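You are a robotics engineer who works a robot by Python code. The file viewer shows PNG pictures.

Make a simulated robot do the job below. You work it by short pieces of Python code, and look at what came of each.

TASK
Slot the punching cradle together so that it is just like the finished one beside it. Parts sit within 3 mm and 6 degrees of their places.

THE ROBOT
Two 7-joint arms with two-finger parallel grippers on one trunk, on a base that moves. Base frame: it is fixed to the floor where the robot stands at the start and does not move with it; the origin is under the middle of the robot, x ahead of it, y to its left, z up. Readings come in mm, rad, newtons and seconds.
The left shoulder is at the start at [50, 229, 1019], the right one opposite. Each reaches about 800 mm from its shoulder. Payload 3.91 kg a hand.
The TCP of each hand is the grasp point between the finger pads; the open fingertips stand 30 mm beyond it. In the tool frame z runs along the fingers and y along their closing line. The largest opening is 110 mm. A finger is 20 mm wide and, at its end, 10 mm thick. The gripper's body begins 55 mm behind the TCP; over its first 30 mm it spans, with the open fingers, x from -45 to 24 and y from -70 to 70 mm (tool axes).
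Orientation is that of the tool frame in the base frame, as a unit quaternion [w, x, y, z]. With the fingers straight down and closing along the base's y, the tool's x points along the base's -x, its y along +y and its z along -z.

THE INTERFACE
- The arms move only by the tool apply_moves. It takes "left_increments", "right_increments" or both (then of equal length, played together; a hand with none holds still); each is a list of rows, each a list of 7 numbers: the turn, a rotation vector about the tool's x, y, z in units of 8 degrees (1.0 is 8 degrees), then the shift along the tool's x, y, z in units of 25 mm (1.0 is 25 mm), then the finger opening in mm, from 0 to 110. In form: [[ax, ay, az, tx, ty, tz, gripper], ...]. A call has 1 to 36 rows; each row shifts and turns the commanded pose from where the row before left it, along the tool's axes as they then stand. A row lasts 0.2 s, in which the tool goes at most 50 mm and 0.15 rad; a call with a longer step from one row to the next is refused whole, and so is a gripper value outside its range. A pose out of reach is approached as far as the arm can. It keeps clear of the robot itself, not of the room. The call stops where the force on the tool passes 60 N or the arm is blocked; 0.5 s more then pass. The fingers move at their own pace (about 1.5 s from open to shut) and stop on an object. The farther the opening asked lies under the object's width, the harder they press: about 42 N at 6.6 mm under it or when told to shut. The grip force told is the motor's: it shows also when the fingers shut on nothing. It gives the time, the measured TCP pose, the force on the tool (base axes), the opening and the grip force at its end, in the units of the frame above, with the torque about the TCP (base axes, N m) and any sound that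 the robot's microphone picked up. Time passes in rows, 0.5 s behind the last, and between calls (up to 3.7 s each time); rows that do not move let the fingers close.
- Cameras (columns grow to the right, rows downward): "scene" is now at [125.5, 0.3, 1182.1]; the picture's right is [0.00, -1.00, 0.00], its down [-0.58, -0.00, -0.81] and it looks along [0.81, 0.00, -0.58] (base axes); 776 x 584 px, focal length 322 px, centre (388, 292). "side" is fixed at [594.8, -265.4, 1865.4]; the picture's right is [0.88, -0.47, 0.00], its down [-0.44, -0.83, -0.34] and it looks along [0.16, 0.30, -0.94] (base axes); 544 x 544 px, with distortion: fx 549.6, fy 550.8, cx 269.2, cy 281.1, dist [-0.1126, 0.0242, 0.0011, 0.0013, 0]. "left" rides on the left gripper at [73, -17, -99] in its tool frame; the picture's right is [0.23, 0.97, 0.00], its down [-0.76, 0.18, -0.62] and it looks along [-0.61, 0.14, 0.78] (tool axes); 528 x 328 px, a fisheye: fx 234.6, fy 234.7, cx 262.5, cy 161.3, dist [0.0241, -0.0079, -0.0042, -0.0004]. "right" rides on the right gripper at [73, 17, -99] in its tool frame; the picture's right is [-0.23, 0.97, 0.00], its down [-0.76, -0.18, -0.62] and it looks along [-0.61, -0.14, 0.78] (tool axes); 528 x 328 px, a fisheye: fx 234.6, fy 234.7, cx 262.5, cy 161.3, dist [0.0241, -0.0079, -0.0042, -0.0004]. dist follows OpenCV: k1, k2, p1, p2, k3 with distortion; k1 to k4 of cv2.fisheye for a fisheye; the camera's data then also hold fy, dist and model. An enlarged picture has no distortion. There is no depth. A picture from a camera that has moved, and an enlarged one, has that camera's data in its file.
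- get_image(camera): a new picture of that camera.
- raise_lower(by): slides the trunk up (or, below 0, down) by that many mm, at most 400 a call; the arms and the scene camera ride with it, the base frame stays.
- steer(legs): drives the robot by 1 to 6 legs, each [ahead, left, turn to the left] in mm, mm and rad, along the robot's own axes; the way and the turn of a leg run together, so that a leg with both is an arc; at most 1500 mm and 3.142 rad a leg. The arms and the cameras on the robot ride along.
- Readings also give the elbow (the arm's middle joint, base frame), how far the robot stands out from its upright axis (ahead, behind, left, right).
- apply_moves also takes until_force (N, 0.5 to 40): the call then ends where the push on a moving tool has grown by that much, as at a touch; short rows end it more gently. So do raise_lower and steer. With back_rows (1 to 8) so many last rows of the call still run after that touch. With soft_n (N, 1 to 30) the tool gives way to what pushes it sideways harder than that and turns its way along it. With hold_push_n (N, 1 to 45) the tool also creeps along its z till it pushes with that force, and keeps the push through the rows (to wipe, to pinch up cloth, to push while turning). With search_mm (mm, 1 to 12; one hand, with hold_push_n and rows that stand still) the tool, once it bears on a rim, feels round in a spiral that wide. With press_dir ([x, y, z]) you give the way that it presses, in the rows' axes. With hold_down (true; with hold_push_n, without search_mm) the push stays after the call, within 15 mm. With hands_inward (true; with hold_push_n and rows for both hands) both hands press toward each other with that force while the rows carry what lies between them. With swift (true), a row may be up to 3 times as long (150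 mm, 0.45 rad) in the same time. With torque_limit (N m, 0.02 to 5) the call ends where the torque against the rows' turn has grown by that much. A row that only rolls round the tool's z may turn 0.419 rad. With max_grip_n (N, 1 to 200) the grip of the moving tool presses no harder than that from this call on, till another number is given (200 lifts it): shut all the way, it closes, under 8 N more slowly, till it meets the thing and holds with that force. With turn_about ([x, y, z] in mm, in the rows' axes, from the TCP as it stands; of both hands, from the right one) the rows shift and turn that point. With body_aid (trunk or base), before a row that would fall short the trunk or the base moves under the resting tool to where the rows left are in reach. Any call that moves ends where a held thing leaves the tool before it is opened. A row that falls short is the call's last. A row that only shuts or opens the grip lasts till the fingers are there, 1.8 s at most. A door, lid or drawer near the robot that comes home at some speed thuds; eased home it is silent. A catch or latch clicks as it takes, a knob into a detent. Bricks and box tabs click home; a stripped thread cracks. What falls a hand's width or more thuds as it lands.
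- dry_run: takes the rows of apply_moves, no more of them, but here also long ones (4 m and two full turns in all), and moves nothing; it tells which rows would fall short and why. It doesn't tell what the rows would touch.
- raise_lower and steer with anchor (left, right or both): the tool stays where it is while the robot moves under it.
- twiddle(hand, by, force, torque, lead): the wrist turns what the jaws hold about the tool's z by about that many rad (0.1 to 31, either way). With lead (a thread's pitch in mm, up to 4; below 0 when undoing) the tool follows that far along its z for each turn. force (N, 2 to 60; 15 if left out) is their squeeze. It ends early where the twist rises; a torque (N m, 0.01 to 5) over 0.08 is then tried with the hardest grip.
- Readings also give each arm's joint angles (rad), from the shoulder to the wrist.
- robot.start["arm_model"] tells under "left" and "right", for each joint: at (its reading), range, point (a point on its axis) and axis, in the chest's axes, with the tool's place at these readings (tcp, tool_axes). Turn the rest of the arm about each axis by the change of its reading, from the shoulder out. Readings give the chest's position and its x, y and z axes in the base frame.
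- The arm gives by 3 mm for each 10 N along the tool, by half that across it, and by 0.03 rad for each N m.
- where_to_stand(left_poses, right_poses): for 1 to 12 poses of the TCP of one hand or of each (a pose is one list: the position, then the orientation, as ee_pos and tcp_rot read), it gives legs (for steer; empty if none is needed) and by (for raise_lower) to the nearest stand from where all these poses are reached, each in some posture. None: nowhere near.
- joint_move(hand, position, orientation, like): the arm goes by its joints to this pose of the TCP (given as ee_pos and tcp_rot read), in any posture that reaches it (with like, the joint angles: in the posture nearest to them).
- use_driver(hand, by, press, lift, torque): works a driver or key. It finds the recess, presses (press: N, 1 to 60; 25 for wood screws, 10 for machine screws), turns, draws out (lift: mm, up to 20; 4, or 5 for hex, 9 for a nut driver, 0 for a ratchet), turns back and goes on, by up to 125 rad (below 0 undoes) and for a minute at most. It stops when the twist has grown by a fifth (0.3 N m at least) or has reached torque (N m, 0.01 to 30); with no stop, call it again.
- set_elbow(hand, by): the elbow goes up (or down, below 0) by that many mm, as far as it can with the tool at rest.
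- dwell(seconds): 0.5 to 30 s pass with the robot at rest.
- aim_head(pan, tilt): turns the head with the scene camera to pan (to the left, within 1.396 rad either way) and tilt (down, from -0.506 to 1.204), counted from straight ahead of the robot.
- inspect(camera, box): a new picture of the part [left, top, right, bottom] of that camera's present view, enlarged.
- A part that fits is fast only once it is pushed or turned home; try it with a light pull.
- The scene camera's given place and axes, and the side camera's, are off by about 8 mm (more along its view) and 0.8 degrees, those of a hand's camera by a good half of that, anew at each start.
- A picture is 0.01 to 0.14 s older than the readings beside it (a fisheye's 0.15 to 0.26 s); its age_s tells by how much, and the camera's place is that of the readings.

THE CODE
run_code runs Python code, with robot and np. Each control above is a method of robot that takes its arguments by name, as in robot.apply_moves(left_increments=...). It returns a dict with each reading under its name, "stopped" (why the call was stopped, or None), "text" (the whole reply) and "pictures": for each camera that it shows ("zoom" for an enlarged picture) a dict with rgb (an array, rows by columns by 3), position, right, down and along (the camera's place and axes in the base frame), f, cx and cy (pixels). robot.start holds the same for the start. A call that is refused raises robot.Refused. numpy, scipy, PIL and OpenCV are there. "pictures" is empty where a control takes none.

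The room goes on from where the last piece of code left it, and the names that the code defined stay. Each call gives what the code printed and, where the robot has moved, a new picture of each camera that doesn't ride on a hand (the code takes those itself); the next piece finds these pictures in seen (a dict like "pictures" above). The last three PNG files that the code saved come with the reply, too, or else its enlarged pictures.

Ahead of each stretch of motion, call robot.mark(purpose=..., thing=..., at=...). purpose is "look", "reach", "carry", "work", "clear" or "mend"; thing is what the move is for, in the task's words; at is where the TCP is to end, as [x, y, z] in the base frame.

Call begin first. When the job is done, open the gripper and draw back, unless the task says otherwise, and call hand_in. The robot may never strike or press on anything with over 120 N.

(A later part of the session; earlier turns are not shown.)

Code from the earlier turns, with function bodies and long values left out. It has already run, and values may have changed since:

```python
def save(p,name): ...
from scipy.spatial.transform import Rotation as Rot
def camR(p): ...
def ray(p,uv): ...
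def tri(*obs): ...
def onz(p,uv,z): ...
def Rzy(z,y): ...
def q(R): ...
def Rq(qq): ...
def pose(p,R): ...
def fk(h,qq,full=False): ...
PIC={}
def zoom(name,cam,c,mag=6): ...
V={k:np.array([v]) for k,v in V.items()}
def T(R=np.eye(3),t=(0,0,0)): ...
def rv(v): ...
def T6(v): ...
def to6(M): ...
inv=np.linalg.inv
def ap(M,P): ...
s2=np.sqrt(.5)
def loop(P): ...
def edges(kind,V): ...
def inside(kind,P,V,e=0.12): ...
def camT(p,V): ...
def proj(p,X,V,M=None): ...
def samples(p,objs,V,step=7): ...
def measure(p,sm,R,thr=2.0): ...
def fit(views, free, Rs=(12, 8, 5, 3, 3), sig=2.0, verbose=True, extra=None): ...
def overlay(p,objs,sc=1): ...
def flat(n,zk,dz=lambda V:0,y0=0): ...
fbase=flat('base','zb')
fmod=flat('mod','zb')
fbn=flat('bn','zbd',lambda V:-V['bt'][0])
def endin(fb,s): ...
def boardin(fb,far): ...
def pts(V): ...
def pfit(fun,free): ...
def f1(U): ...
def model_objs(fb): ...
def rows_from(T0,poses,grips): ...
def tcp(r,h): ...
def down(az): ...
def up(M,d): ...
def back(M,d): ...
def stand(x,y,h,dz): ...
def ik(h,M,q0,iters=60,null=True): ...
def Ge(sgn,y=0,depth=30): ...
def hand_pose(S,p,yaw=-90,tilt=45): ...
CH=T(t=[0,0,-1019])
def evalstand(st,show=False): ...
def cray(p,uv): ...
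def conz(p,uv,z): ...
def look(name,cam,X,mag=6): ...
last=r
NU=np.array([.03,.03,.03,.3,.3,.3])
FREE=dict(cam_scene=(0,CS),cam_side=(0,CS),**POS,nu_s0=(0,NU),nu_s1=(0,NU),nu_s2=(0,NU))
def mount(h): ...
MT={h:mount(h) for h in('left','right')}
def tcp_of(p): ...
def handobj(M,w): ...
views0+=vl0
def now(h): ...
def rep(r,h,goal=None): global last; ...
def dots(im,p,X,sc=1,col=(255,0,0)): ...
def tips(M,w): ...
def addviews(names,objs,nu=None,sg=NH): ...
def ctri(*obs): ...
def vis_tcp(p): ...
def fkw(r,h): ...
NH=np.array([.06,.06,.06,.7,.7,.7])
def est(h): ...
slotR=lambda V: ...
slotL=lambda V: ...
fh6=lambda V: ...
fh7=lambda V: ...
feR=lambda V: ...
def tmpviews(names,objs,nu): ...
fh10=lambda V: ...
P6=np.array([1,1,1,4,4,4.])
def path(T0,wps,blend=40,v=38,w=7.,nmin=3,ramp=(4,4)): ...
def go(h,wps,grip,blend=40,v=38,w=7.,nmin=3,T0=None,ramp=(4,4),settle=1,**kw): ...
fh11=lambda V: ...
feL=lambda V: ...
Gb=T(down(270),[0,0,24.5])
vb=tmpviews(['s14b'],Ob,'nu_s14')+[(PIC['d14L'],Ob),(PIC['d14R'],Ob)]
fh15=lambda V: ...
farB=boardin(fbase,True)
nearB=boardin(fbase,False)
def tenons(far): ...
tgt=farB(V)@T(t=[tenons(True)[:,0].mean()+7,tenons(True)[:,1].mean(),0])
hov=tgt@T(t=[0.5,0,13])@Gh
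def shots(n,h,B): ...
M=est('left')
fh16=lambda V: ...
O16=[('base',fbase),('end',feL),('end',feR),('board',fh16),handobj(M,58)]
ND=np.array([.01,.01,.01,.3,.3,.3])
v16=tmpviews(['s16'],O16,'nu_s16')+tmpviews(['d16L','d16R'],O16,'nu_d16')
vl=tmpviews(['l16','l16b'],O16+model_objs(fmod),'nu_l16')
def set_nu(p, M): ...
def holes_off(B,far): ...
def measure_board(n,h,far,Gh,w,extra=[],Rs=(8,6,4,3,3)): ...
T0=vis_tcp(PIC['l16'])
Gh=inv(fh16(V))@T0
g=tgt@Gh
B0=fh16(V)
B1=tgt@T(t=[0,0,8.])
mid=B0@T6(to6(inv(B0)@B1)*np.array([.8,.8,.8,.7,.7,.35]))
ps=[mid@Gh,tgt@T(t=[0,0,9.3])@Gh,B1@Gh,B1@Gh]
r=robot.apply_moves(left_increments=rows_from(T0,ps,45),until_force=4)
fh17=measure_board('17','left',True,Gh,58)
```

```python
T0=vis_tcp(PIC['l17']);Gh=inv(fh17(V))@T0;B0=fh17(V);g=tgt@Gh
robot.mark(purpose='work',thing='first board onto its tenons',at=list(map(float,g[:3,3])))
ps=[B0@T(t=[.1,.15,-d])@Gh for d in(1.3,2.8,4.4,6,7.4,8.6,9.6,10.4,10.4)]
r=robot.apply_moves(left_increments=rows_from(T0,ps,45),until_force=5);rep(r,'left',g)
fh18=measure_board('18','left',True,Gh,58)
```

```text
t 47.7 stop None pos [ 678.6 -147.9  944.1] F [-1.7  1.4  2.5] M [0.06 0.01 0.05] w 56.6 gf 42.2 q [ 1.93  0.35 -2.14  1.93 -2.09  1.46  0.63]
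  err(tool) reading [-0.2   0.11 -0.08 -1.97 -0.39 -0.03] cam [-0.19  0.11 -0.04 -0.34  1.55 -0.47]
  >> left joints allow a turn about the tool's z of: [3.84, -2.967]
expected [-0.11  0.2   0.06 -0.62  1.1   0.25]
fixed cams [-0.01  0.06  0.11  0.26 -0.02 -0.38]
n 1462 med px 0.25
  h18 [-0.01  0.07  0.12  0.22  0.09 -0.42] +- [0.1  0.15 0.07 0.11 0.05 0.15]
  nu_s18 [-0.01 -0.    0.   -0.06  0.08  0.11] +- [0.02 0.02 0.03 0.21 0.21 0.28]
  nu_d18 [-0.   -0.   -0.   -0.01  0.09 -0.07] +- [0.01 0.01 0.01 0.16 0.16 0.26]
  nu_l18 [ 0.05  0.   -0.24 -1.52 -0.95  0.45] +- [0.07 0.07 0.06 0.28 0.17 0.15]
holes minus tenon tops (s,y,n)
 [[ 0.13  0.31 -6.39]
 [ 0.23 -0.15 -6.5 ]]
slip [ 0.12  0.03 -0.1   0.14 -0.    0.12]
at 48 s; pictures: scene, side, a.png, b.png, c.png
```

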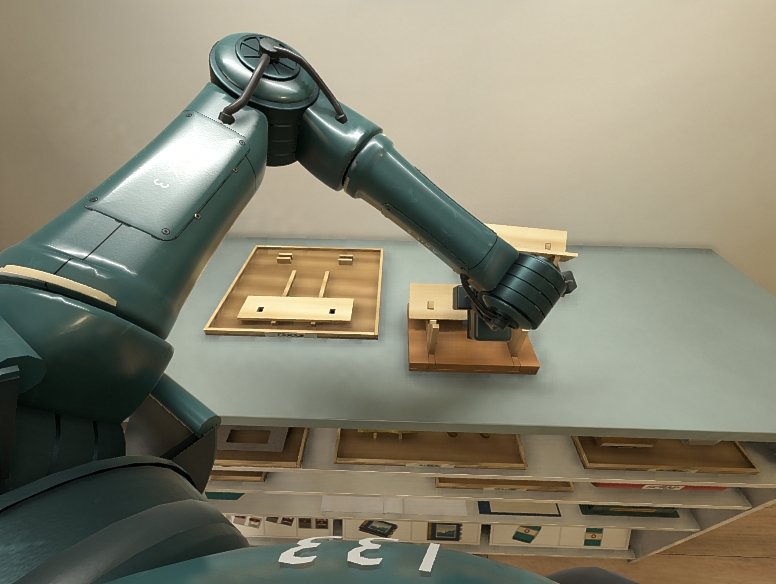

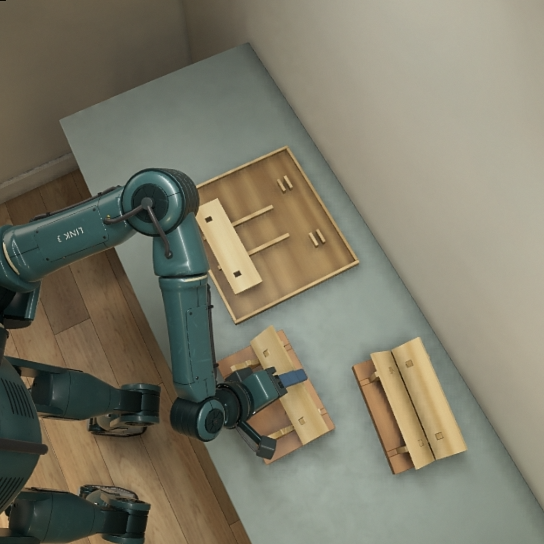

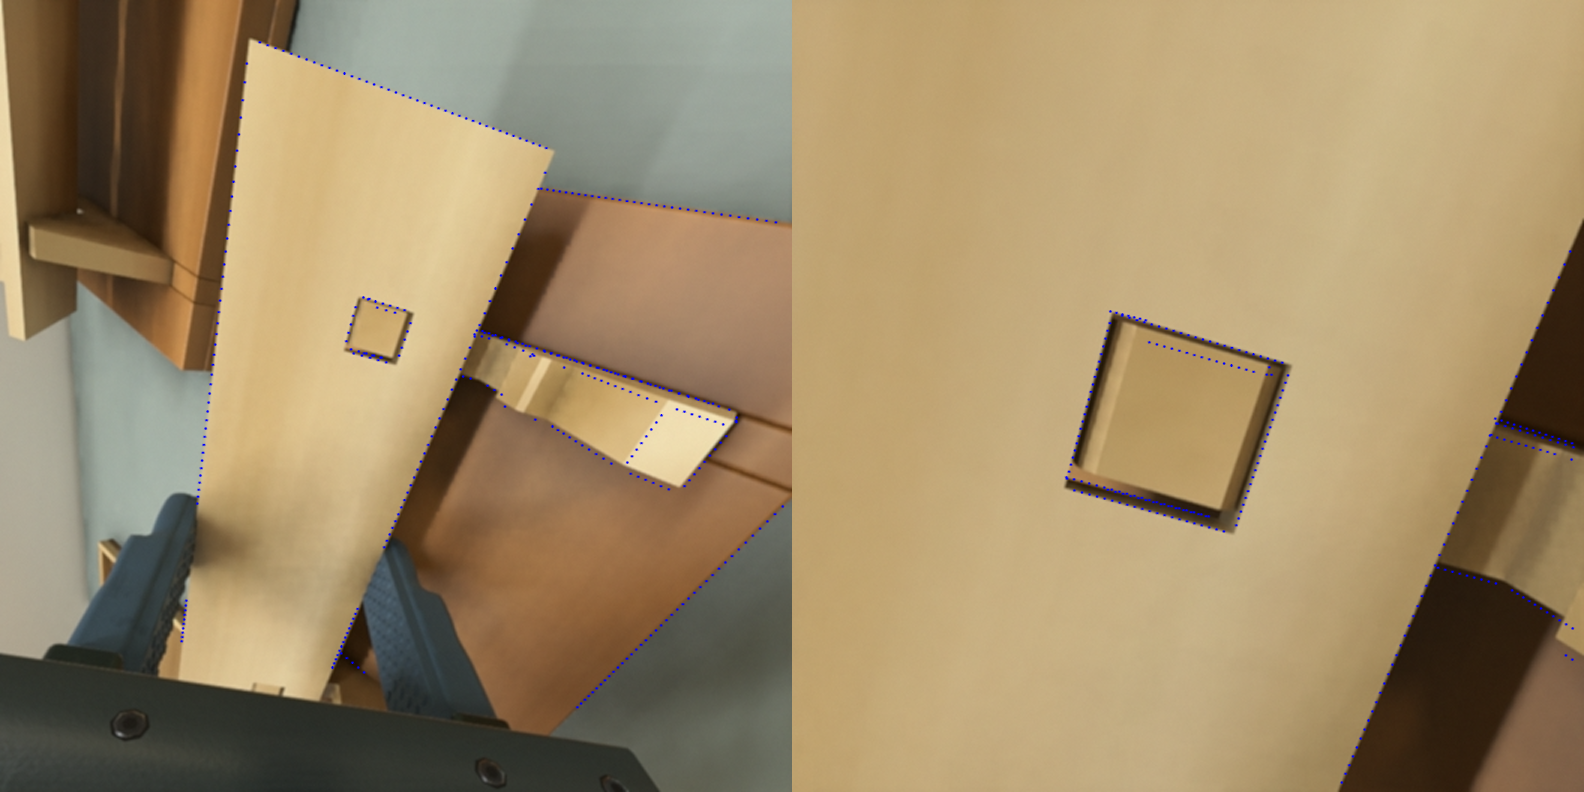

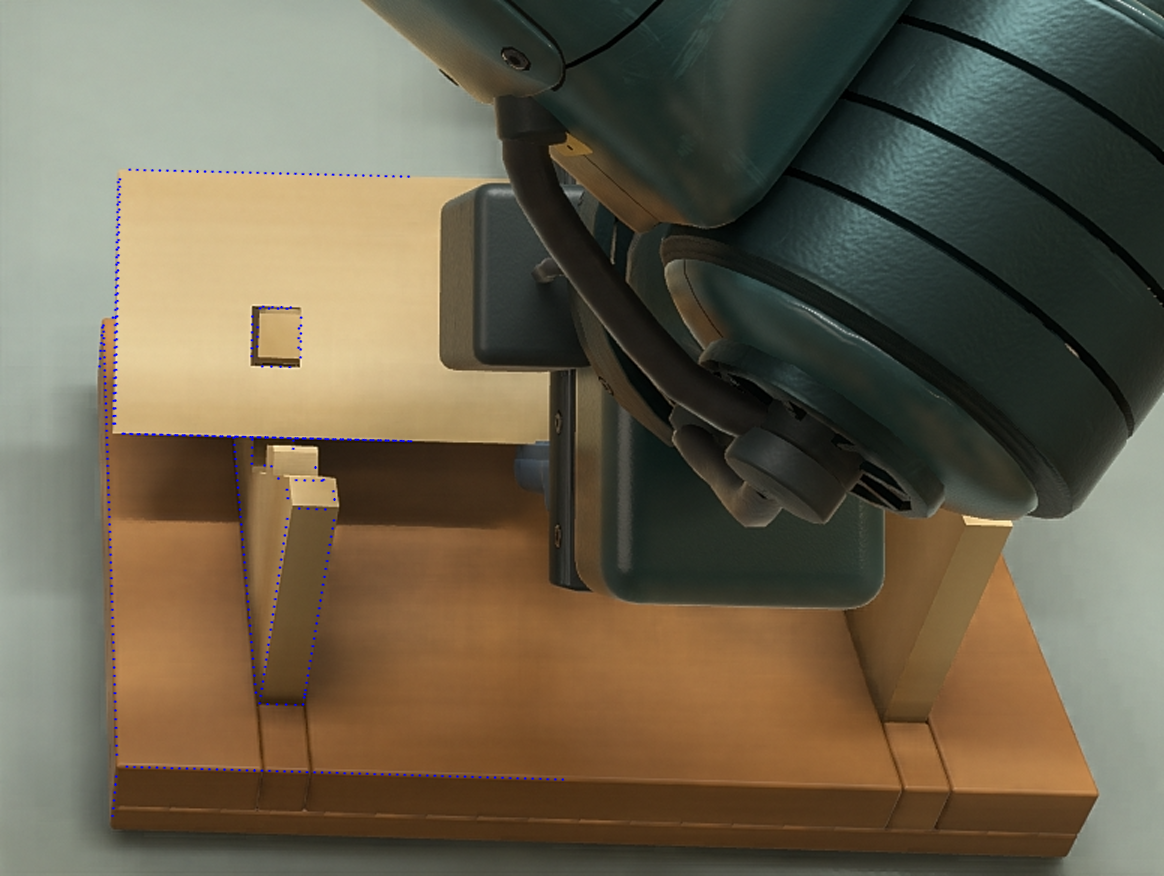

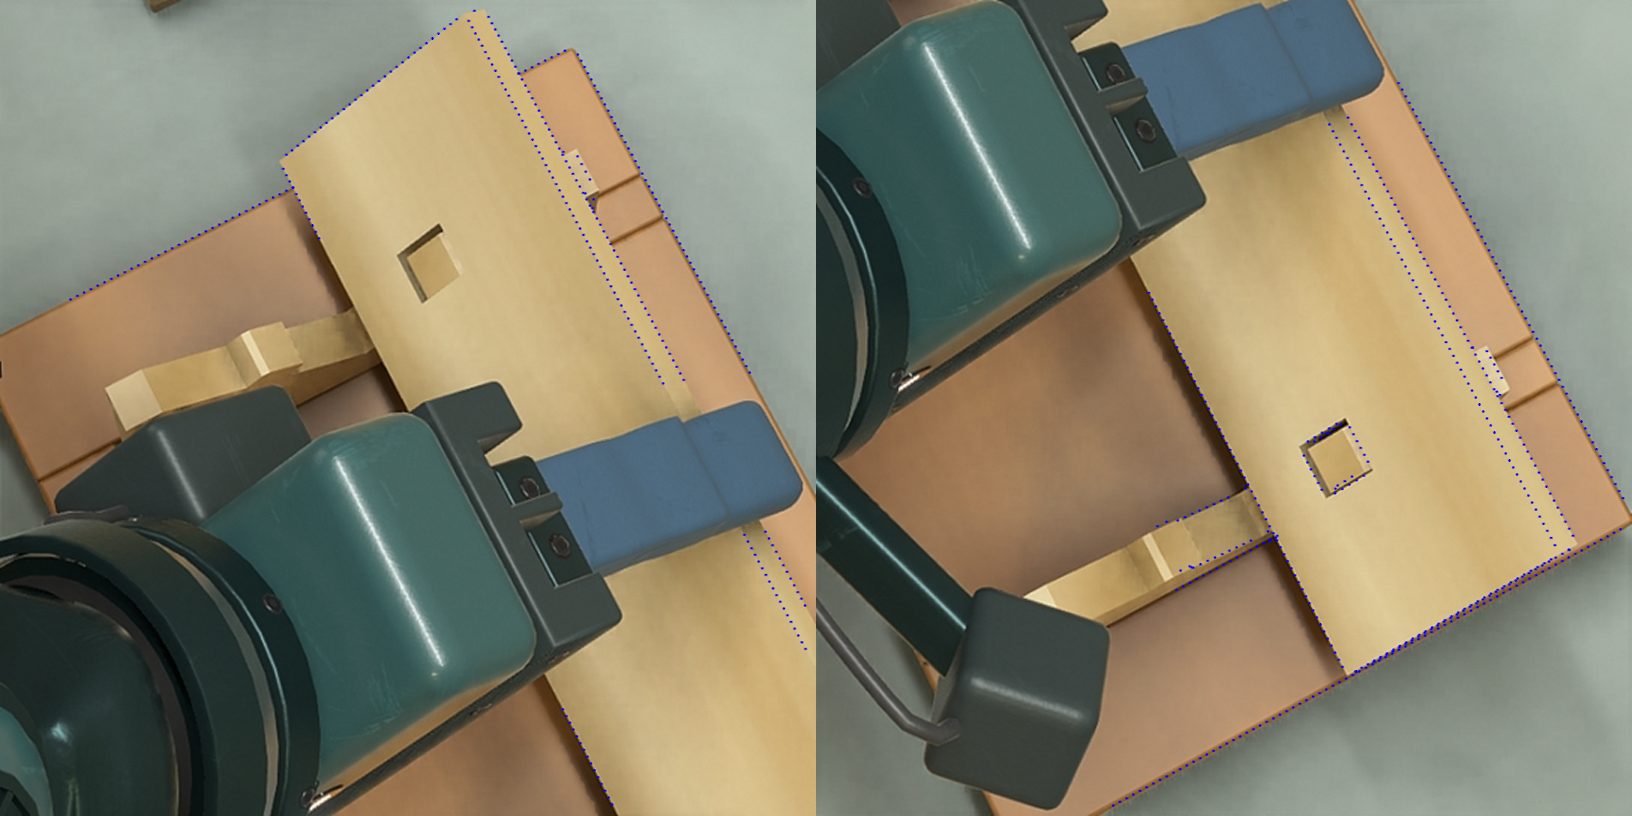

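```python
print('rim',ctri((PIC['s0_boards'],proj(PIC['s0_boards'],np.array([670,150,875.]),V)),(PIC['d0_bn'],proj(PIC['d0_bn'],np.array([670,150,875.]),V)))))
for z in (873,876):
    print(z,ap(inv(fbn(V)),conz(PIC['s13t'],(660/2,1084/2),z)),ap(inv(fbn(V)),conz(PIC['d0_bn'],(228/1.5,460/1.5),z)))
Sn=inv(T(np.array(last['chest axes']).T,np.array(last['chest position'])-[0,0,1019]))
Gb2=T(t=[0,16,0])@Gb
HB=hand_pose(Sn,[440,10,1065-110]);print(HB)
T0=est('left');TR=est('right');goal=fbn(V)@Gb2
Lw=[back(T0,30),up(back(T0,35),95),up(goal,90),goal,up(goal,140),HB@Gb2,HB@Gb2,HB@Gb2,back(HB@Gb2,80)]
Ger=Ge(-1,-18,28)
Rw=[TR]*5+[back(HB@Ger,110),back(HB@Ger,45),HB@Ger,HB@Ger]
print(robot.dry_run(left_increments=rows_from(T0,Lw,58),right_increments=rows_from(TR,Rw,30))['text'])
print(ik('left',CH@Sn@HB@Gb2,last['left_joint angles']),ik('right',CH@Sn@HB@Ger,last['right_joint angles']),ik('right',CH@Sn@nearB(V)@Ger,[1.7,.4,-1.8,2.1,-2.4,1.2,0]),sep='\n')
```

```text
Traceback (most recent call last):
  File "code40", line 2
    print('rim',ctri((PIC['s0_boards'],proj(PIC['s0_boards'],np.array([670,150,875.]),V)),(PIC['d0_bn'],proj(PIC['d0_bn'],np.array([670,150,875.]),V)))))
                                                                                                                                                        ^
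SyntaxError: unmatched ')'
at 48 s; pictures: none, as the robot has not moved
```

```python
for z in (873,876):
    print(z,ap(inv(fbn(V)),conz(PIC['s13t'],(660/2,1084/2),z)),ap(inv(fbn(V)),conz(PIC['d0_bn'],(228/1.5,460/1.5),z)))
Sn=inv(T(np.array(last['chest axes']).T,np.array(last['chest position'])-[0,0,1019]))
Gb2=T(t=[0,16,0])@Gb
HB=hand_pose(Sn,[440,10,1065-110]);print(HB)
T0=est('left');TR=est('right');goal=fbn(V)@Gb2
Lw=[back(T0,30),up(back(T0,35),95),up(goal,90),goal,up(goal,140),HB@Gb2,HB@Gb2,HB@Gb2,back(HB@Gb2,80)]
Ger=Ge(-1,-18,28)
Rw=[TR]*5+[back(HB@Ger,110),back(HB@Ger,45),HB@Ger,HB@Ger]
print(robot.dry_run(left_increments=rows_from(T0,Lw,58),right_increments=rows_from(TR,Rw,30))['text'])
print(ik('left',CH@Sn@HB@Gb2,last['left_joint angles']),ik('right',CH@Sn@HB@Ger,last['right_joint angles']),ik('right',CH@Sn@nearB(V)@Ger,[1.7,.4,-1.8,2.1,-2.4,1.2,0]),sep='\n')
```

```text
873 [-48.03  -4.46  -1.93] [-47.     8.63  -1.93]
876 [-50.76  -5.66   1.07] [-47.23   7.34   1.07]
[[  -0.37    0.85    0.37  561.17]
 [  -0.6    -0.53    0.6  -217.25]
 [   0.71    0.      0.71 1063.68]
 [   0.      0.      0.      1.  ]]
every row is in reach
(array([ 1.79,  0.7 , -1.57,  1.75, -0.96,  1.  , -2.18]), np.float64(1.18949607801136e-13), np.float64(0.7585295165017589), array([294.51, 412.99,  53.26]))
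(array([ 1.73,  0.7 , -1.47,  1.88, -1.08,  1.  , -2.01]), np.float64(1.1528542202361757e-13), np.float64(0.6366456020951292), array([ 296.85, -412.64,   42.96]))
(array([ 1.67,  0.11, -1.8 ,  1.86, -2.35,  1.14, -0.09]), np.float64(2.1125954315434834e-13), np.float64(0.5092770687523803), array([ 359.27, -242.93,   25.72]))
at 48 s; pictures: scene, side
```

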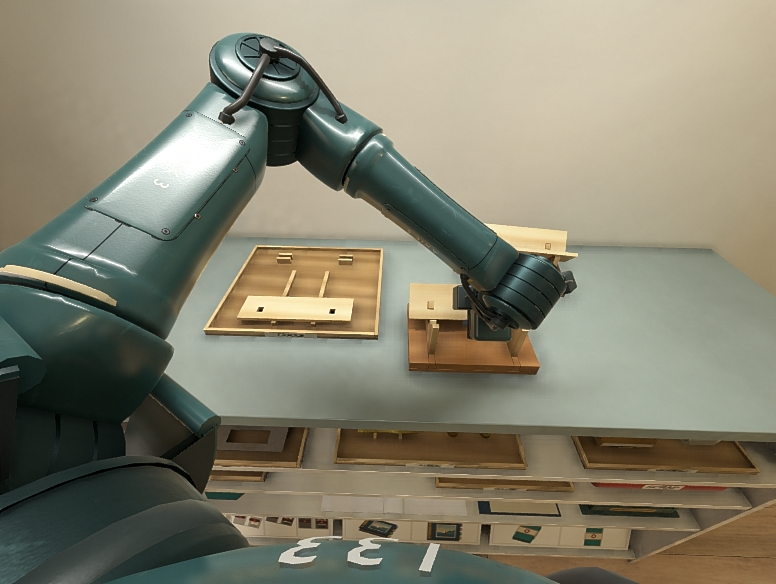

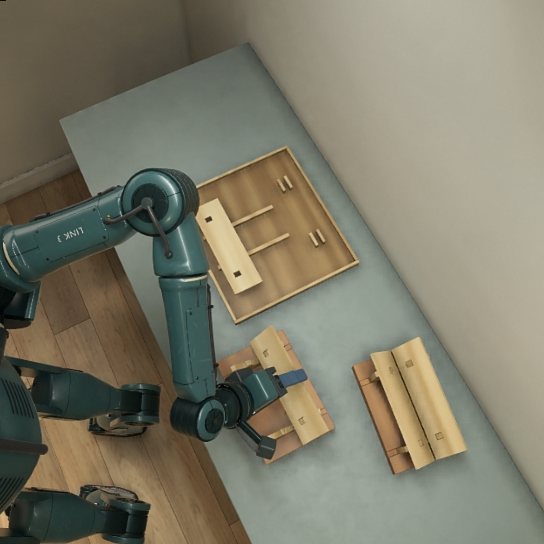

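```python
T0=vis_tcp(PIC['l18'])
robot.mark(purpose='clear',thing='first board',at=list(map(float,T0[:3,3])))
r=robot.apply_moves(left_increments=[[0,0,0,0,.3/25,-1/25,45],[0,0,0,0,0,0,68]]);rep(r,'left',T0)
T0=est('left');goal=fbn(V)@Gb2
robot.mark(purpose='reach',thing='second board',at=list(map(float,goal[:3,3])))
r=go('left',[back(T0,32),up(back(T0,40),100),up(goal,95),up(goal,5)],lambda n:[68]*6+[72]*(n-6),blend=[14,40,50],T0=T0,ramp=(5,5),settle=2)
look('l19','left',[726,140,880],1.7);look('s19','scene',[760,150,885]);look('s19b','scene',[660,-150,905],5.4);look('d19L','side',[668,-110,905]);look('d19R','side',[668,-190,905])
M=est('left');O19=[('board',fbn),handobj(M,72)]
v19=tmpviews(['l19'],O19,'nu_l19')
fit(v19,dict(nu_l19=(0,NH*3)),Rs=(10,8,6,4,3))
print('vis',to6(inv(goal)@vis_tcp(PIC['l19'])))
V['bF']=V['h18'].copy();fbF=lambda V:farB(V)@T6(V['bF'])
Ob=[('base',fbase),('end',feR),('end',feL),('board',fbF)]
vb=tmpviews(['s19b'],Ob,'nu_s19')+tmpviews(['d19L','d19R'],Ob,'nu_d19')
fit(vb,dict(eR=P6,eL=P6,bF=P6,nu_s19=(0,NU),nu_d19=(0,ND)),Rs=(5,4,3,3));print('near tenons',tenons(False))
save(overlay(PIC['l19'],O19,1.5),'a.png');save(overlay(PIC['s19b'],Ob,1.5),'b.png');save(np.hstack([overlay(PIC[k],Ob,1.5) for k in('d19L','d19R')]),'c.png')
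```

```text
t 48.5 stop None pos [ 679.3 -148.2  943.3] F [-0.7 -0.3  0. ] M [0.   0.02 0.02] w 67.7 gf 0.0 q [ 1.93  0.35 -2.15  1.93 -2.09  1.45  0.63]
  err(tool) reading [-0.19  0.08  0.37 -1.54 -0.27  0.49] cam [-0.18 -0.12  0.33 -0.07  1.76  2.67]
  >> left joints allow a turn about the tool's z of: [3.84, -2.967]
t 52.7 stop None pos [726.5 164.6 905.4] F [-0.6  0.1 -0.1] M [ 0.01 -0.03 -0.02] w 71.7 gf 0.0 q [ 1.98  1.46 -2.12  1.93 -1.58  1.42 -0.57]
  err(tool) reading [ 0.32 -0.    0.06  1.77 -0.39 -0.97] cam [ 0.25 -0.05 -0.02  0.65  0.05 -0.47]
  >> left_mean force: [0.33, -0.17, 0.68]
  >> right_mean force: [0.04, 0.26, 0.64]
  >> left joints allow a turn about the tool's z of: [2.443, -3.491]
n 140 med px 0.1
  nu_l19 [ 0.05  0.04 -0.03  0.1  -0.23 -0.44] +- [0.16 0.15 0.13 0.4  0.42 0.3 ]
vis [ 0.25 -0.   -0.07  1.21  0.11 -5.62]
n 1565 med px 0.17
  eR [ 0.2  -0.06  0.26 -0.56  0.22 -0.35] +- [0.27 0.34 0.15 0.42 0.27 0.31]
  eL [-0.08 -0.08 -0.26 -0.51  0.36 -0.4 ] +- [0.25 0.33 0.16 0.36 0.26 0.42]
  bF [ 0.02  0.04  0.02 -0.44  0.14 -0.66] +- [0.07 0.15 0.04 0.07 0.07 0.13]
  nu_s19 [-0.01  0.   -0.    0.1   0.12  0.06] +- [0.02 0.02 0.02 0.2  0.21 0.21]
  nu_d19 [-0.    0.   -0.    0.17  0.18  0.07] +- [0.01 0.01 0.01 0.15 0.16 0.24]
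near tenons [[ -7.68 -64.64   6.14]
 [ -7.67  65.11   6.2 ]]
at 53 s; pictures: scene, side, a.png, b.png, c.png
```

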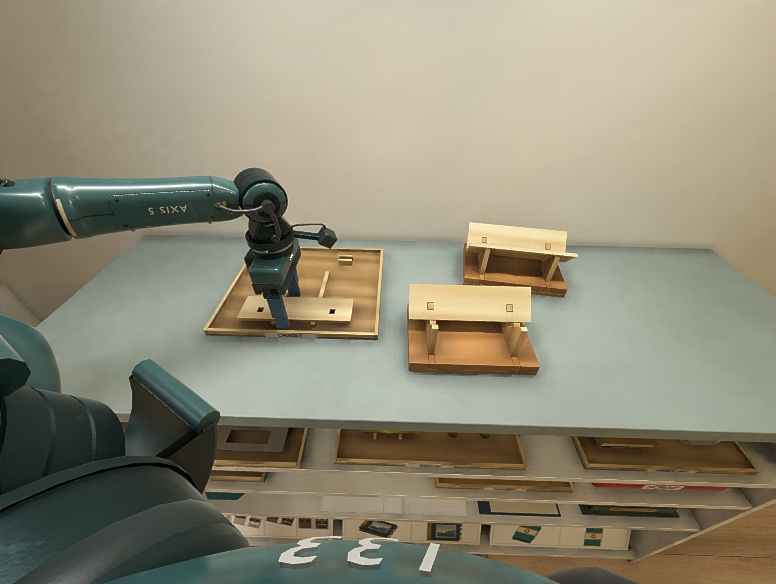

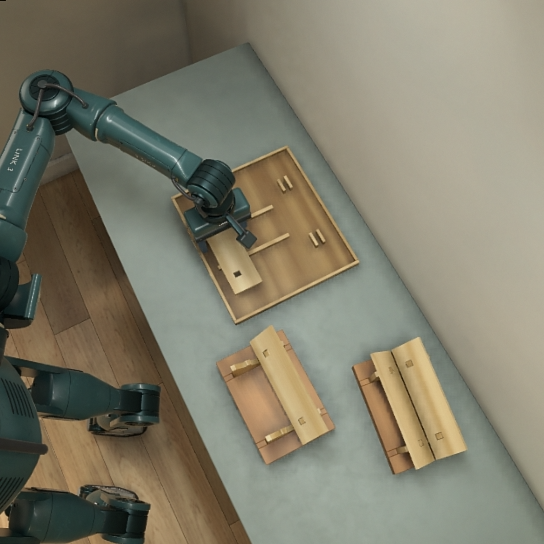

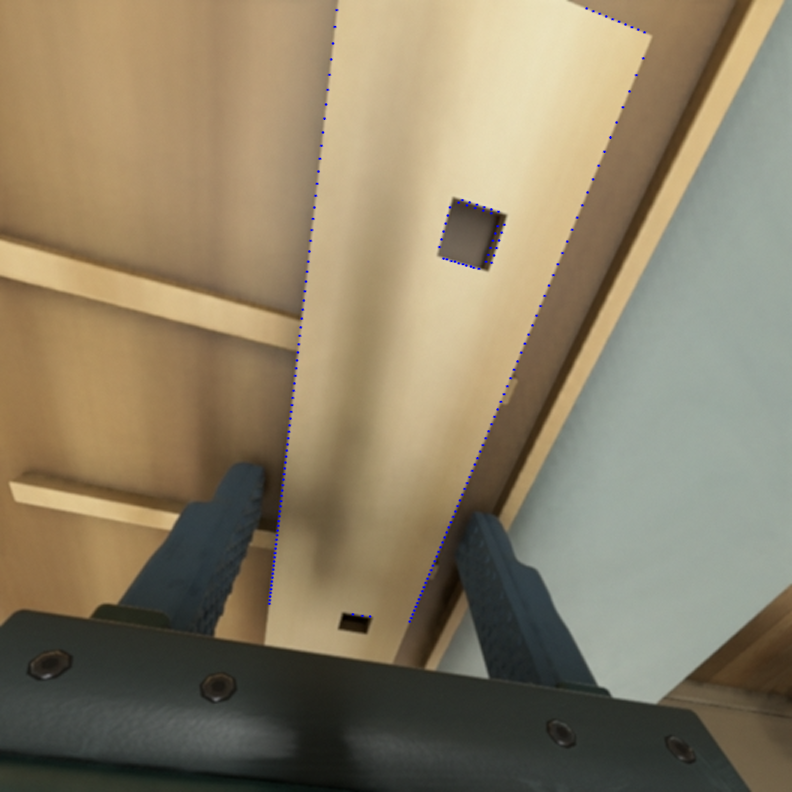

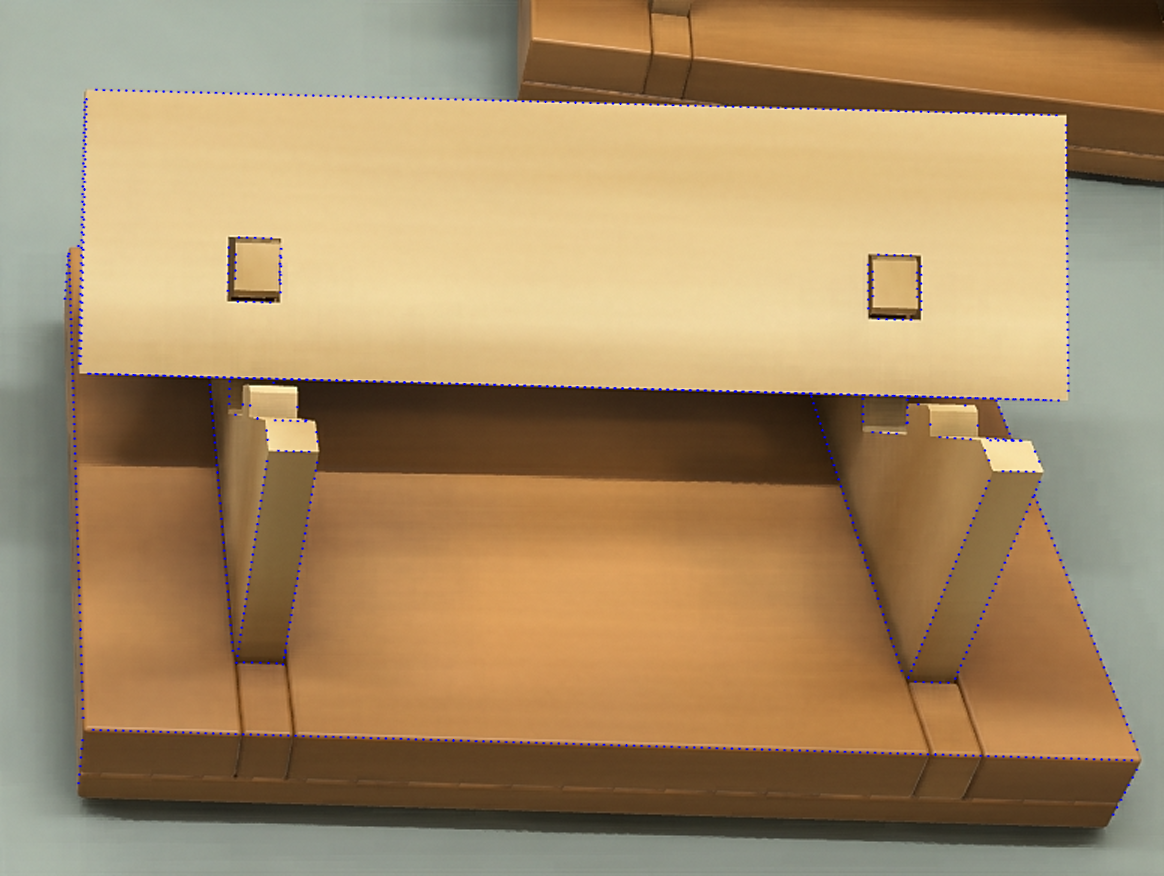

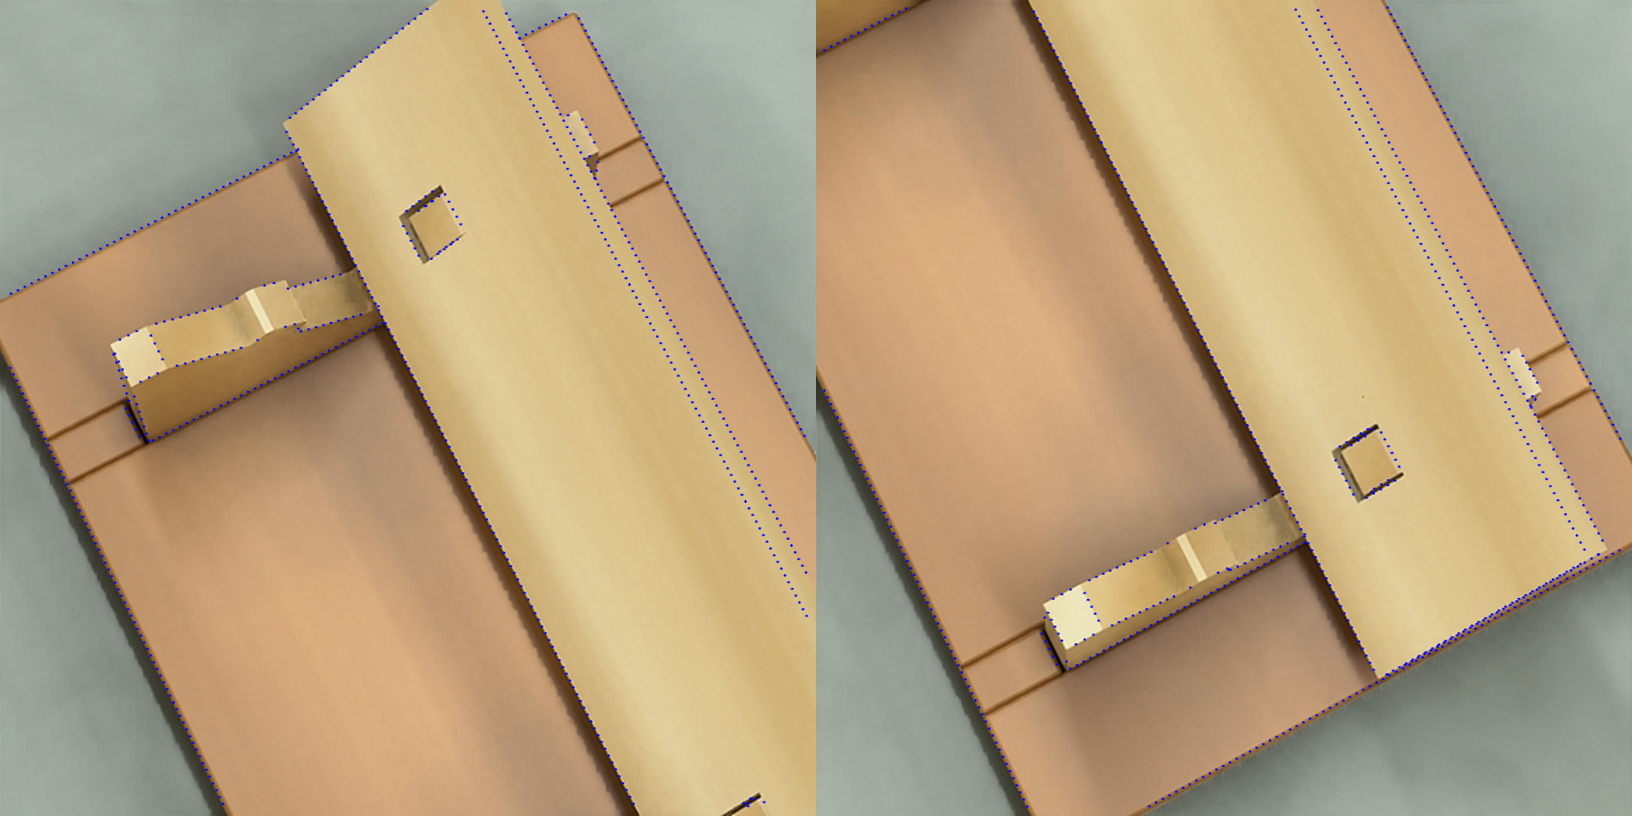

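```python
r=robot.apply_moves(left_increments=[[-.1/8,0,0,0,0,2/25,64],[-.1/8,0,0,0,0,2.2/25,64],[0,0,0,0,0,1/25,64],[0,0,0,0,0,0,45],[0,0,0,0,0,0,45],[0,0,0,0,0,0,45]]);rep(r,'left',goal)
look('l20','left',[726,140,880],1.7);look('s20','scene',[730,150,885]);look('s20b','scene',[660,-150,905],5.4);look('d20','side',[725,100,880])
V['h20']=np.zeros(6);fh20=lambda V:fbn(V)@T6(V['h20'])
M=est('left');O20=[('board',fh20),handobj(M,58)]
v20=tmpviews(['l20'],O20,'nu_l20')+tmpviews(['s20'],O20,'nu_s20')+[(PIC['d20'],O20)]
fit(v20,dict(h20=P6,nu_l20=(0,NH*3),nu_s20=(0,NU)),Rs=(10,8,6,4,3))
print('in hand',to6(inv(vis_tcp(PIC['l20'])@inv(Gb2))@fh20(V)))
from scipy.spatial import cKDTree
def boxpts(lo,hi,st=6):
    ax=[np.linspace(a,b,max(2,int((b-a)/st)+1)) for a,b in zip(lo,hi)];G=np.stack(np.meshgrid(*ax,indexing='ij'),-1).reshape(-1,3)
    return G[((G==np.array(lo))|(G==np.array(hi))).any(1)]
def handpts(w,h):
    s=-1 if h=='left' else 1
    return np.vstack([boxpts([-11,w/2,5],[11,w/2+10,30],4),boxpts([-11,-w/2-10,5],[11,-w/2,30],4),boxpts([-13,w/2,-55],[13,w/2+17,5]),boxpts([-13,-w/2-17,-55],[13,-w/2,5]),boxpts([-25,-70,-110],[25,70,-55]),boxpts([-50,-25,-120],[-25,25,-65]),boxpts([-45,-45,-240],[45,45,-110],9),boxpts([50,s*17-22,-145],[105,s*17+22,-90])])
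BP=boxpts([-29,-100,0],[29,100,6],4)
def cradlepts(fb,near=False):
    E=boxpts([-50,-4.5,0],[50,4.5,72.4],2.5);E=E[inside('end',E,V,-.3)]
    return np.vstack([ap(fb(V),boxpts([-68,-100,-24],[68,100,0])),ap(endin(fb,1)(V),E),ap(endin(fb,-1)(V),E),ap(boardin(fb,True)(V),BP)]+([ap(boardin(fb,False)(V),BP)] if near else []))
CT=cKDTree(np.vstack([cradlepts(fbase),cradlepts(fmod,True)]))
def mind(A,B): return cKDTree(A).query(B)[0].min()
TL=vis_tcp(PIC['l20']);GhL=inv(fh20(V))@TL;TR=est('right')
via=up(TL,150);via[:3,:3]=rv(np.degrees(Rot.from_matrix((HB@GhL)[:3,:3]@TL[:3,:3].T).as_rotvec())*.15)@TL[:3,:3];via[:2,3]+=[-25,-25]
pL=path(TL,[up(TL,45),via,HB@GhL],[20,70],36,7,3,(5,5))
pR=path(TR,[back(HB@Ger,140),back(HB@Ger,55)],50,36,7,len(pL)-1,(5,5))
n=max(len(pL),len(pR))+2;pL+=[pL[-1]]*(n+1-len(pL));pR=[TR]*(n-1-len(pR))+pR+[pR[-1]]*2;print(len(pL),len(pR))
for a,b in zip(pL,pR):
    A=np.vstack([ap(a,handpts(58,'left')),ap(a@inv(GhL),BP)]);B=ap(b,handpts(36,'right'))
    print(a[:3,3].round(),b[:3,3].round(),round(mind(A,B)),round(CT.query(A)[0].min()),round(CT.query(B)[0].min()))
print('at grip',mind(ap(HB@GhL,handpts(58,'left')),ap(HB@Ger,handpts(36,'right'))),mind(ap(HB@GhL,handpts(74,'left')),ap(HB@Ger,handpts(6,'right'))))
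gR=list(np.linspace(110,36,12))+[36]*(len(pR)-12)
print(robot.dry_run(left_increments=rows_from(TL,pL,45),right_increments=rows_from(TR,pR,gR))['text'])
```

```text
t 54.4 stop None pos [726.8 166.4 901.2] F [0.1 0.2 1.2] M [-0.03 -0.02  0.02] w 56.9 gf 42.3 q [ 1.97  1.46 -2.12  1.92 -1.58  1.41 -0.58]
  err(tool) reading [-0.08  0.08 -0.02 -0.03 -0.65 -1.77] cam [-0.25 -0.02 -0.1   0.72  0.21 -1.27]
  >> left_mean force: [-0.26, 0.47, 0.61]
  >> right_mean force: [0.03, -0.07, -0.15]
  >> left joints allow a turn about the tool's z of: [2.443, -3.491]
n 552 med px 0.11
  h20 [-0.    0.01  0.12 -0.59 -0.12  0.17] +- [0.11 0.15 0.1  0.14 0.2  0.49]
  nu_l20 [ 0.03 -0.01  0.01 -0.16 -0.16  0.38] +- [0.16 0.16 0.15 0.41 0.46 0.58]
  nu_s20 [-0.   -0.    0.   -0.02  0.02 -0.02] +- [0.03 0.02 0.03 0.23 0.27 0.28]
in hand [ 0.01 -0.24  0.04 -0.44  0.51 -0.67]
28 28
[726. 166. 904.] [ 425. -332. 1264.] 483 101 350
[726. 166. 914.] [ 425. -332. 1264.] 480 101 350
[726. 166. 932.] [ 426. -332. 1263.] 474 101 349
[723. 163. 956.] [ 427. -332. 1262.] 465 98 347
[716. 156. 986.] [ 429. -331. 1259.] 444 90 345
[ 708.  146. 1017.] [ 431. -330. 1256.] 419 92 340
[ 700.  130. 1036.] [ 435. -328. 1251.] 397 100 335
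[ 692.  111. 1048.] [ 438. -327. 1246.] 378 112 330
[ 684.   91. 1054.] [ 442. -325. 1241.] 360 121 324
[ 677.   69. 1057.] [ 446. -324. 1236.] 335 119 319
[ 669.   46. 1059.] [ 450. -322. 1231.] 306 109 313
[ 662.   24. 1061.] [ 453. -321. 1226.] 279 102 308
[ 655.    2. 1063.] [ 457. -319. 1221.] 254 98 303
[ 647.  -21. 1065.] [ 461. -317. 1215.] 231 88 297
[ 640.  -43. 1067.] [ 466. -315. 1209.] 210 75 291
[ 632.  -65. 1069.] [ 470. -312. 1203.] 190 66 281
[ 625.  -88. 1071.] [ 475. -308. 1195.] 171 69 271
[ 617. -110. 1073.] [ 481. -303. 1186.] 154 73 258
[ 610. -133. 1075.] [ 488. -297. 1175.] 134 78 242
[ 602. -155. 1077.] [ 495. -289. 1164.] 108 85 226
[ 595. -175. 1079.] [ 501. -280. 1153.] 75 91 212
[ 590. -191. 1080.] [ 506. -272. 1144.] 50 92 199
[ 587. -202. 1081.] [ 510. -266. 1136.] 31 92 189
[ 584. -208. 1082.] [ 513. -261. 1131.] 20 93 182
[ 584. -211. 1082.] [ 514. -258. 1128.] 14 93 178
[ 584. -211. 1082.] [ 515. -257. 1127.] 13 93 176
[ 584. -211. 1082.] [ 515. -257. 1127.] 13 93 176
[ 584. -211. 1082.] [ 515. -257. 1127.] 13 93 176
at grip 7.47569008830089 8.061715191198987
every row is in reach
at 54 s; pictures: scene, side, 314_zoom.png, 316_zoom.png, 318_zoom.png
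```

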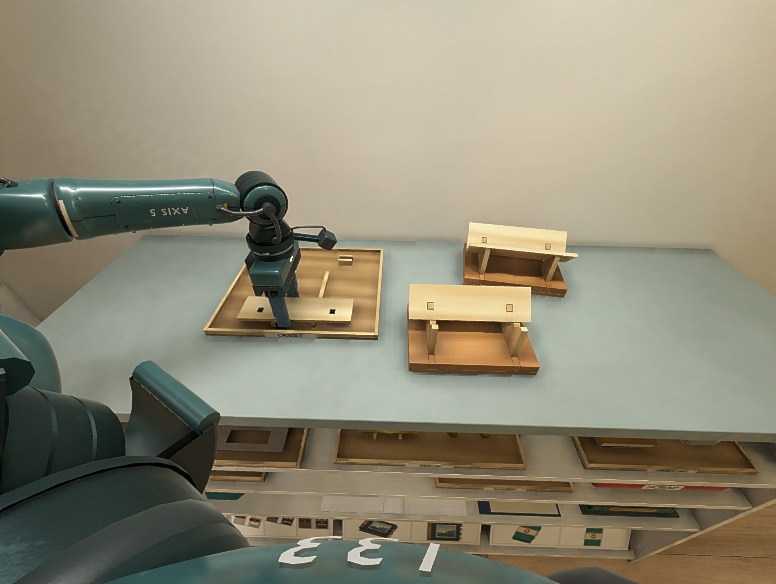

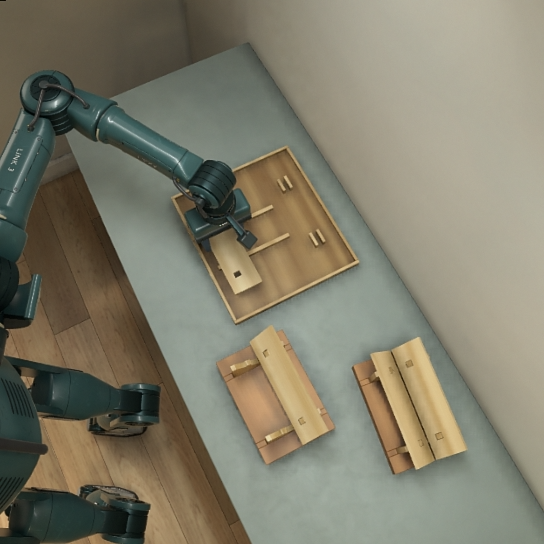

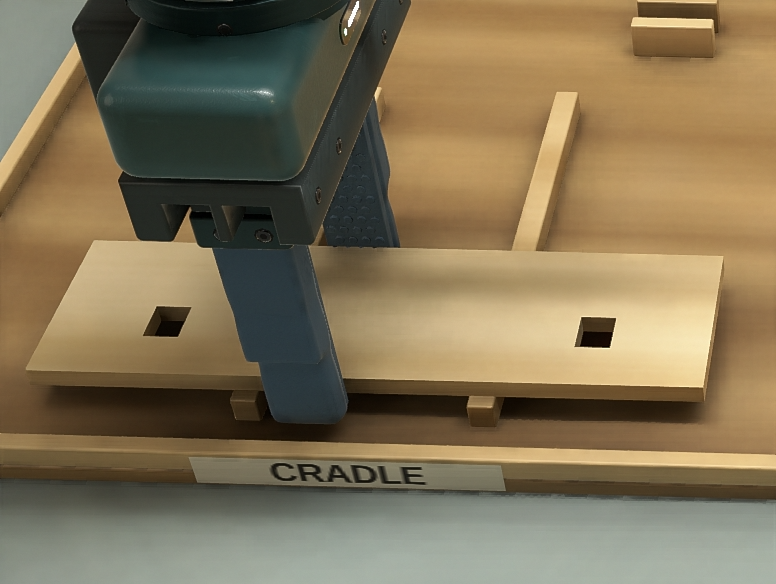

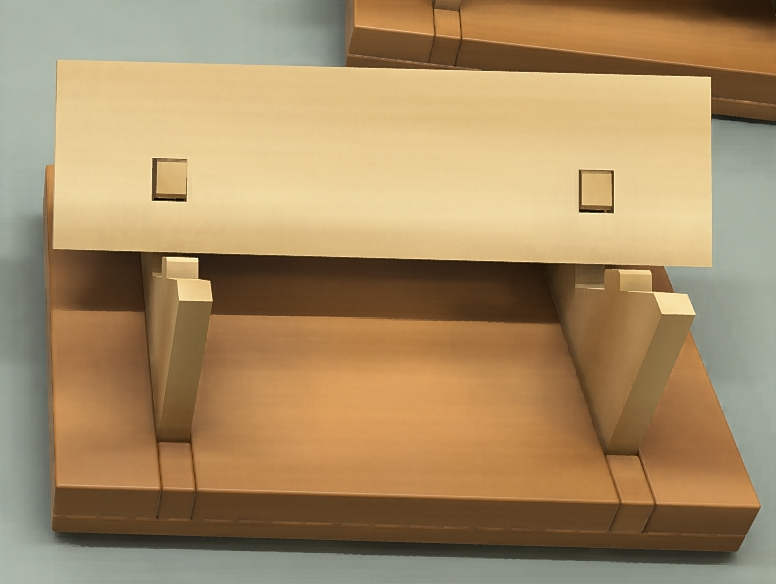

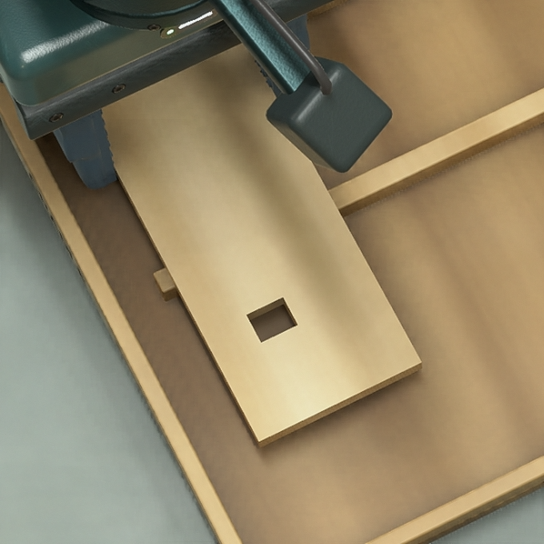

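```python
look('r0','right',[668,-140,900],3.5)
Ger=Ge(-1,-21,28)
pR=path(TR,[back(HB@Ger,140),back(HB@Ger,66)],50,36,7,17,(5,5));pR=[TR]*(len(pL)-2-len(pR))+pR+[pR[-1]]*2
gR=[110]*9+list(np.linspace(105,36,10));gR+=[36]*(len(pR)-len(gR))
print(min(mind(np.vstack([ap(a,handpts(58,'left')),ap(a@inv(GhL),BP)]),ap(b,handpts(w,'right'))) for a,b,w in zip(pL,pR,gR)))
kw=dict(left_increments=rows_from(TL,pL,45),right_increments=rows_from(TR,pR,gR))
assert 'every row is in reach' in robot.dry_run(**kw)['text']
robot.mark(purpose='carry',thing='second board, to the other hand',at=list(map(float,pL[-1][:3,3])))
r=robot.apply_moves(**kw);rep(r,'left',pL[-1]);rep(r,'right',pR[-1])
B=est('left')@inv(GhL)
look('l21','left',ap(B,[10,-15,3]),1.7);look('r21','right',ap(B,[10,-25,3]),1.6);look('s21','scene',ap(B,[15,-20,3]),3.3);look('d21','side',ap(B,[10,0,3]),3.3)
V['h21']=to6(inv(HB)@B);fh21=lambda V:HB@T6(V['h21'])
O21=[('board',fh21),handobj(est('left'),58),handobj(est('right'),36),('base',fbase),('end',feL),('end',feR),('board',fbF)]
save(np.hstack([overlay(PIC[k],O21,1.5) for k in('l21','r21')]),'a.png');save(overlay(PIC['s21'],O21,1.5),'b.png');save(overlay(PIC['d21'],O21,1.5),'c.png')
```

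```text
23.95351497020399
t 60.1 stop None pos [ 580.4 -207.7 1081. ] F [ 0.1  0.3 -0.5] M [ 0.   -0.03  0.01] w 56.9 gf 42.2 q [ 1.82  0.7  -1.62  1.77 -0.95  0.97 -2.19]
  err(tool) reading [-0.19 -0.24  0.08  4.23  1.24 -0.  ] cam [-0.18 -0.34  0.08  3.34  1.31  1.82]
  >> left_mean force: [0.13, 0.01, -0.06]
  >> right_mean force: [-0.28, 0.03, 0.54]
  >> left joints allow a turn about the tool's z of: [0.873, -5.934]
  >> right joints allow a turn about the tool's z of: [5.934, -1.047]
t 60.1 stop None pos [ 507.2 -262.9 1134.1] F [0.3 0.1 0.1] M [ 0.01 -0.01  0.01] w 36.6 gf 0.0 q [ 1.96  0.81 -1.6   1.86 -0.84  1.06 -2.14]
  err(tool) reading [ 0.52  0.09 -0.07  0.57 -0.78 -0.39] cam [ 0.43  0.16 -0.07  1.6   0.01 -0.41]
  >> left_mean force: [0.13, 0.01, -0.06]
  >> right_mean force: [-0.28, 0.03, 0.54]
  >> left joints allow a turn about the tool's z of: [0.873, -5.934]
  >> right joints allow a turn about the tool's z of: [5.934, -1.047]
at 60 s; pictures: scene, side, a.png, b.png, c.png
```

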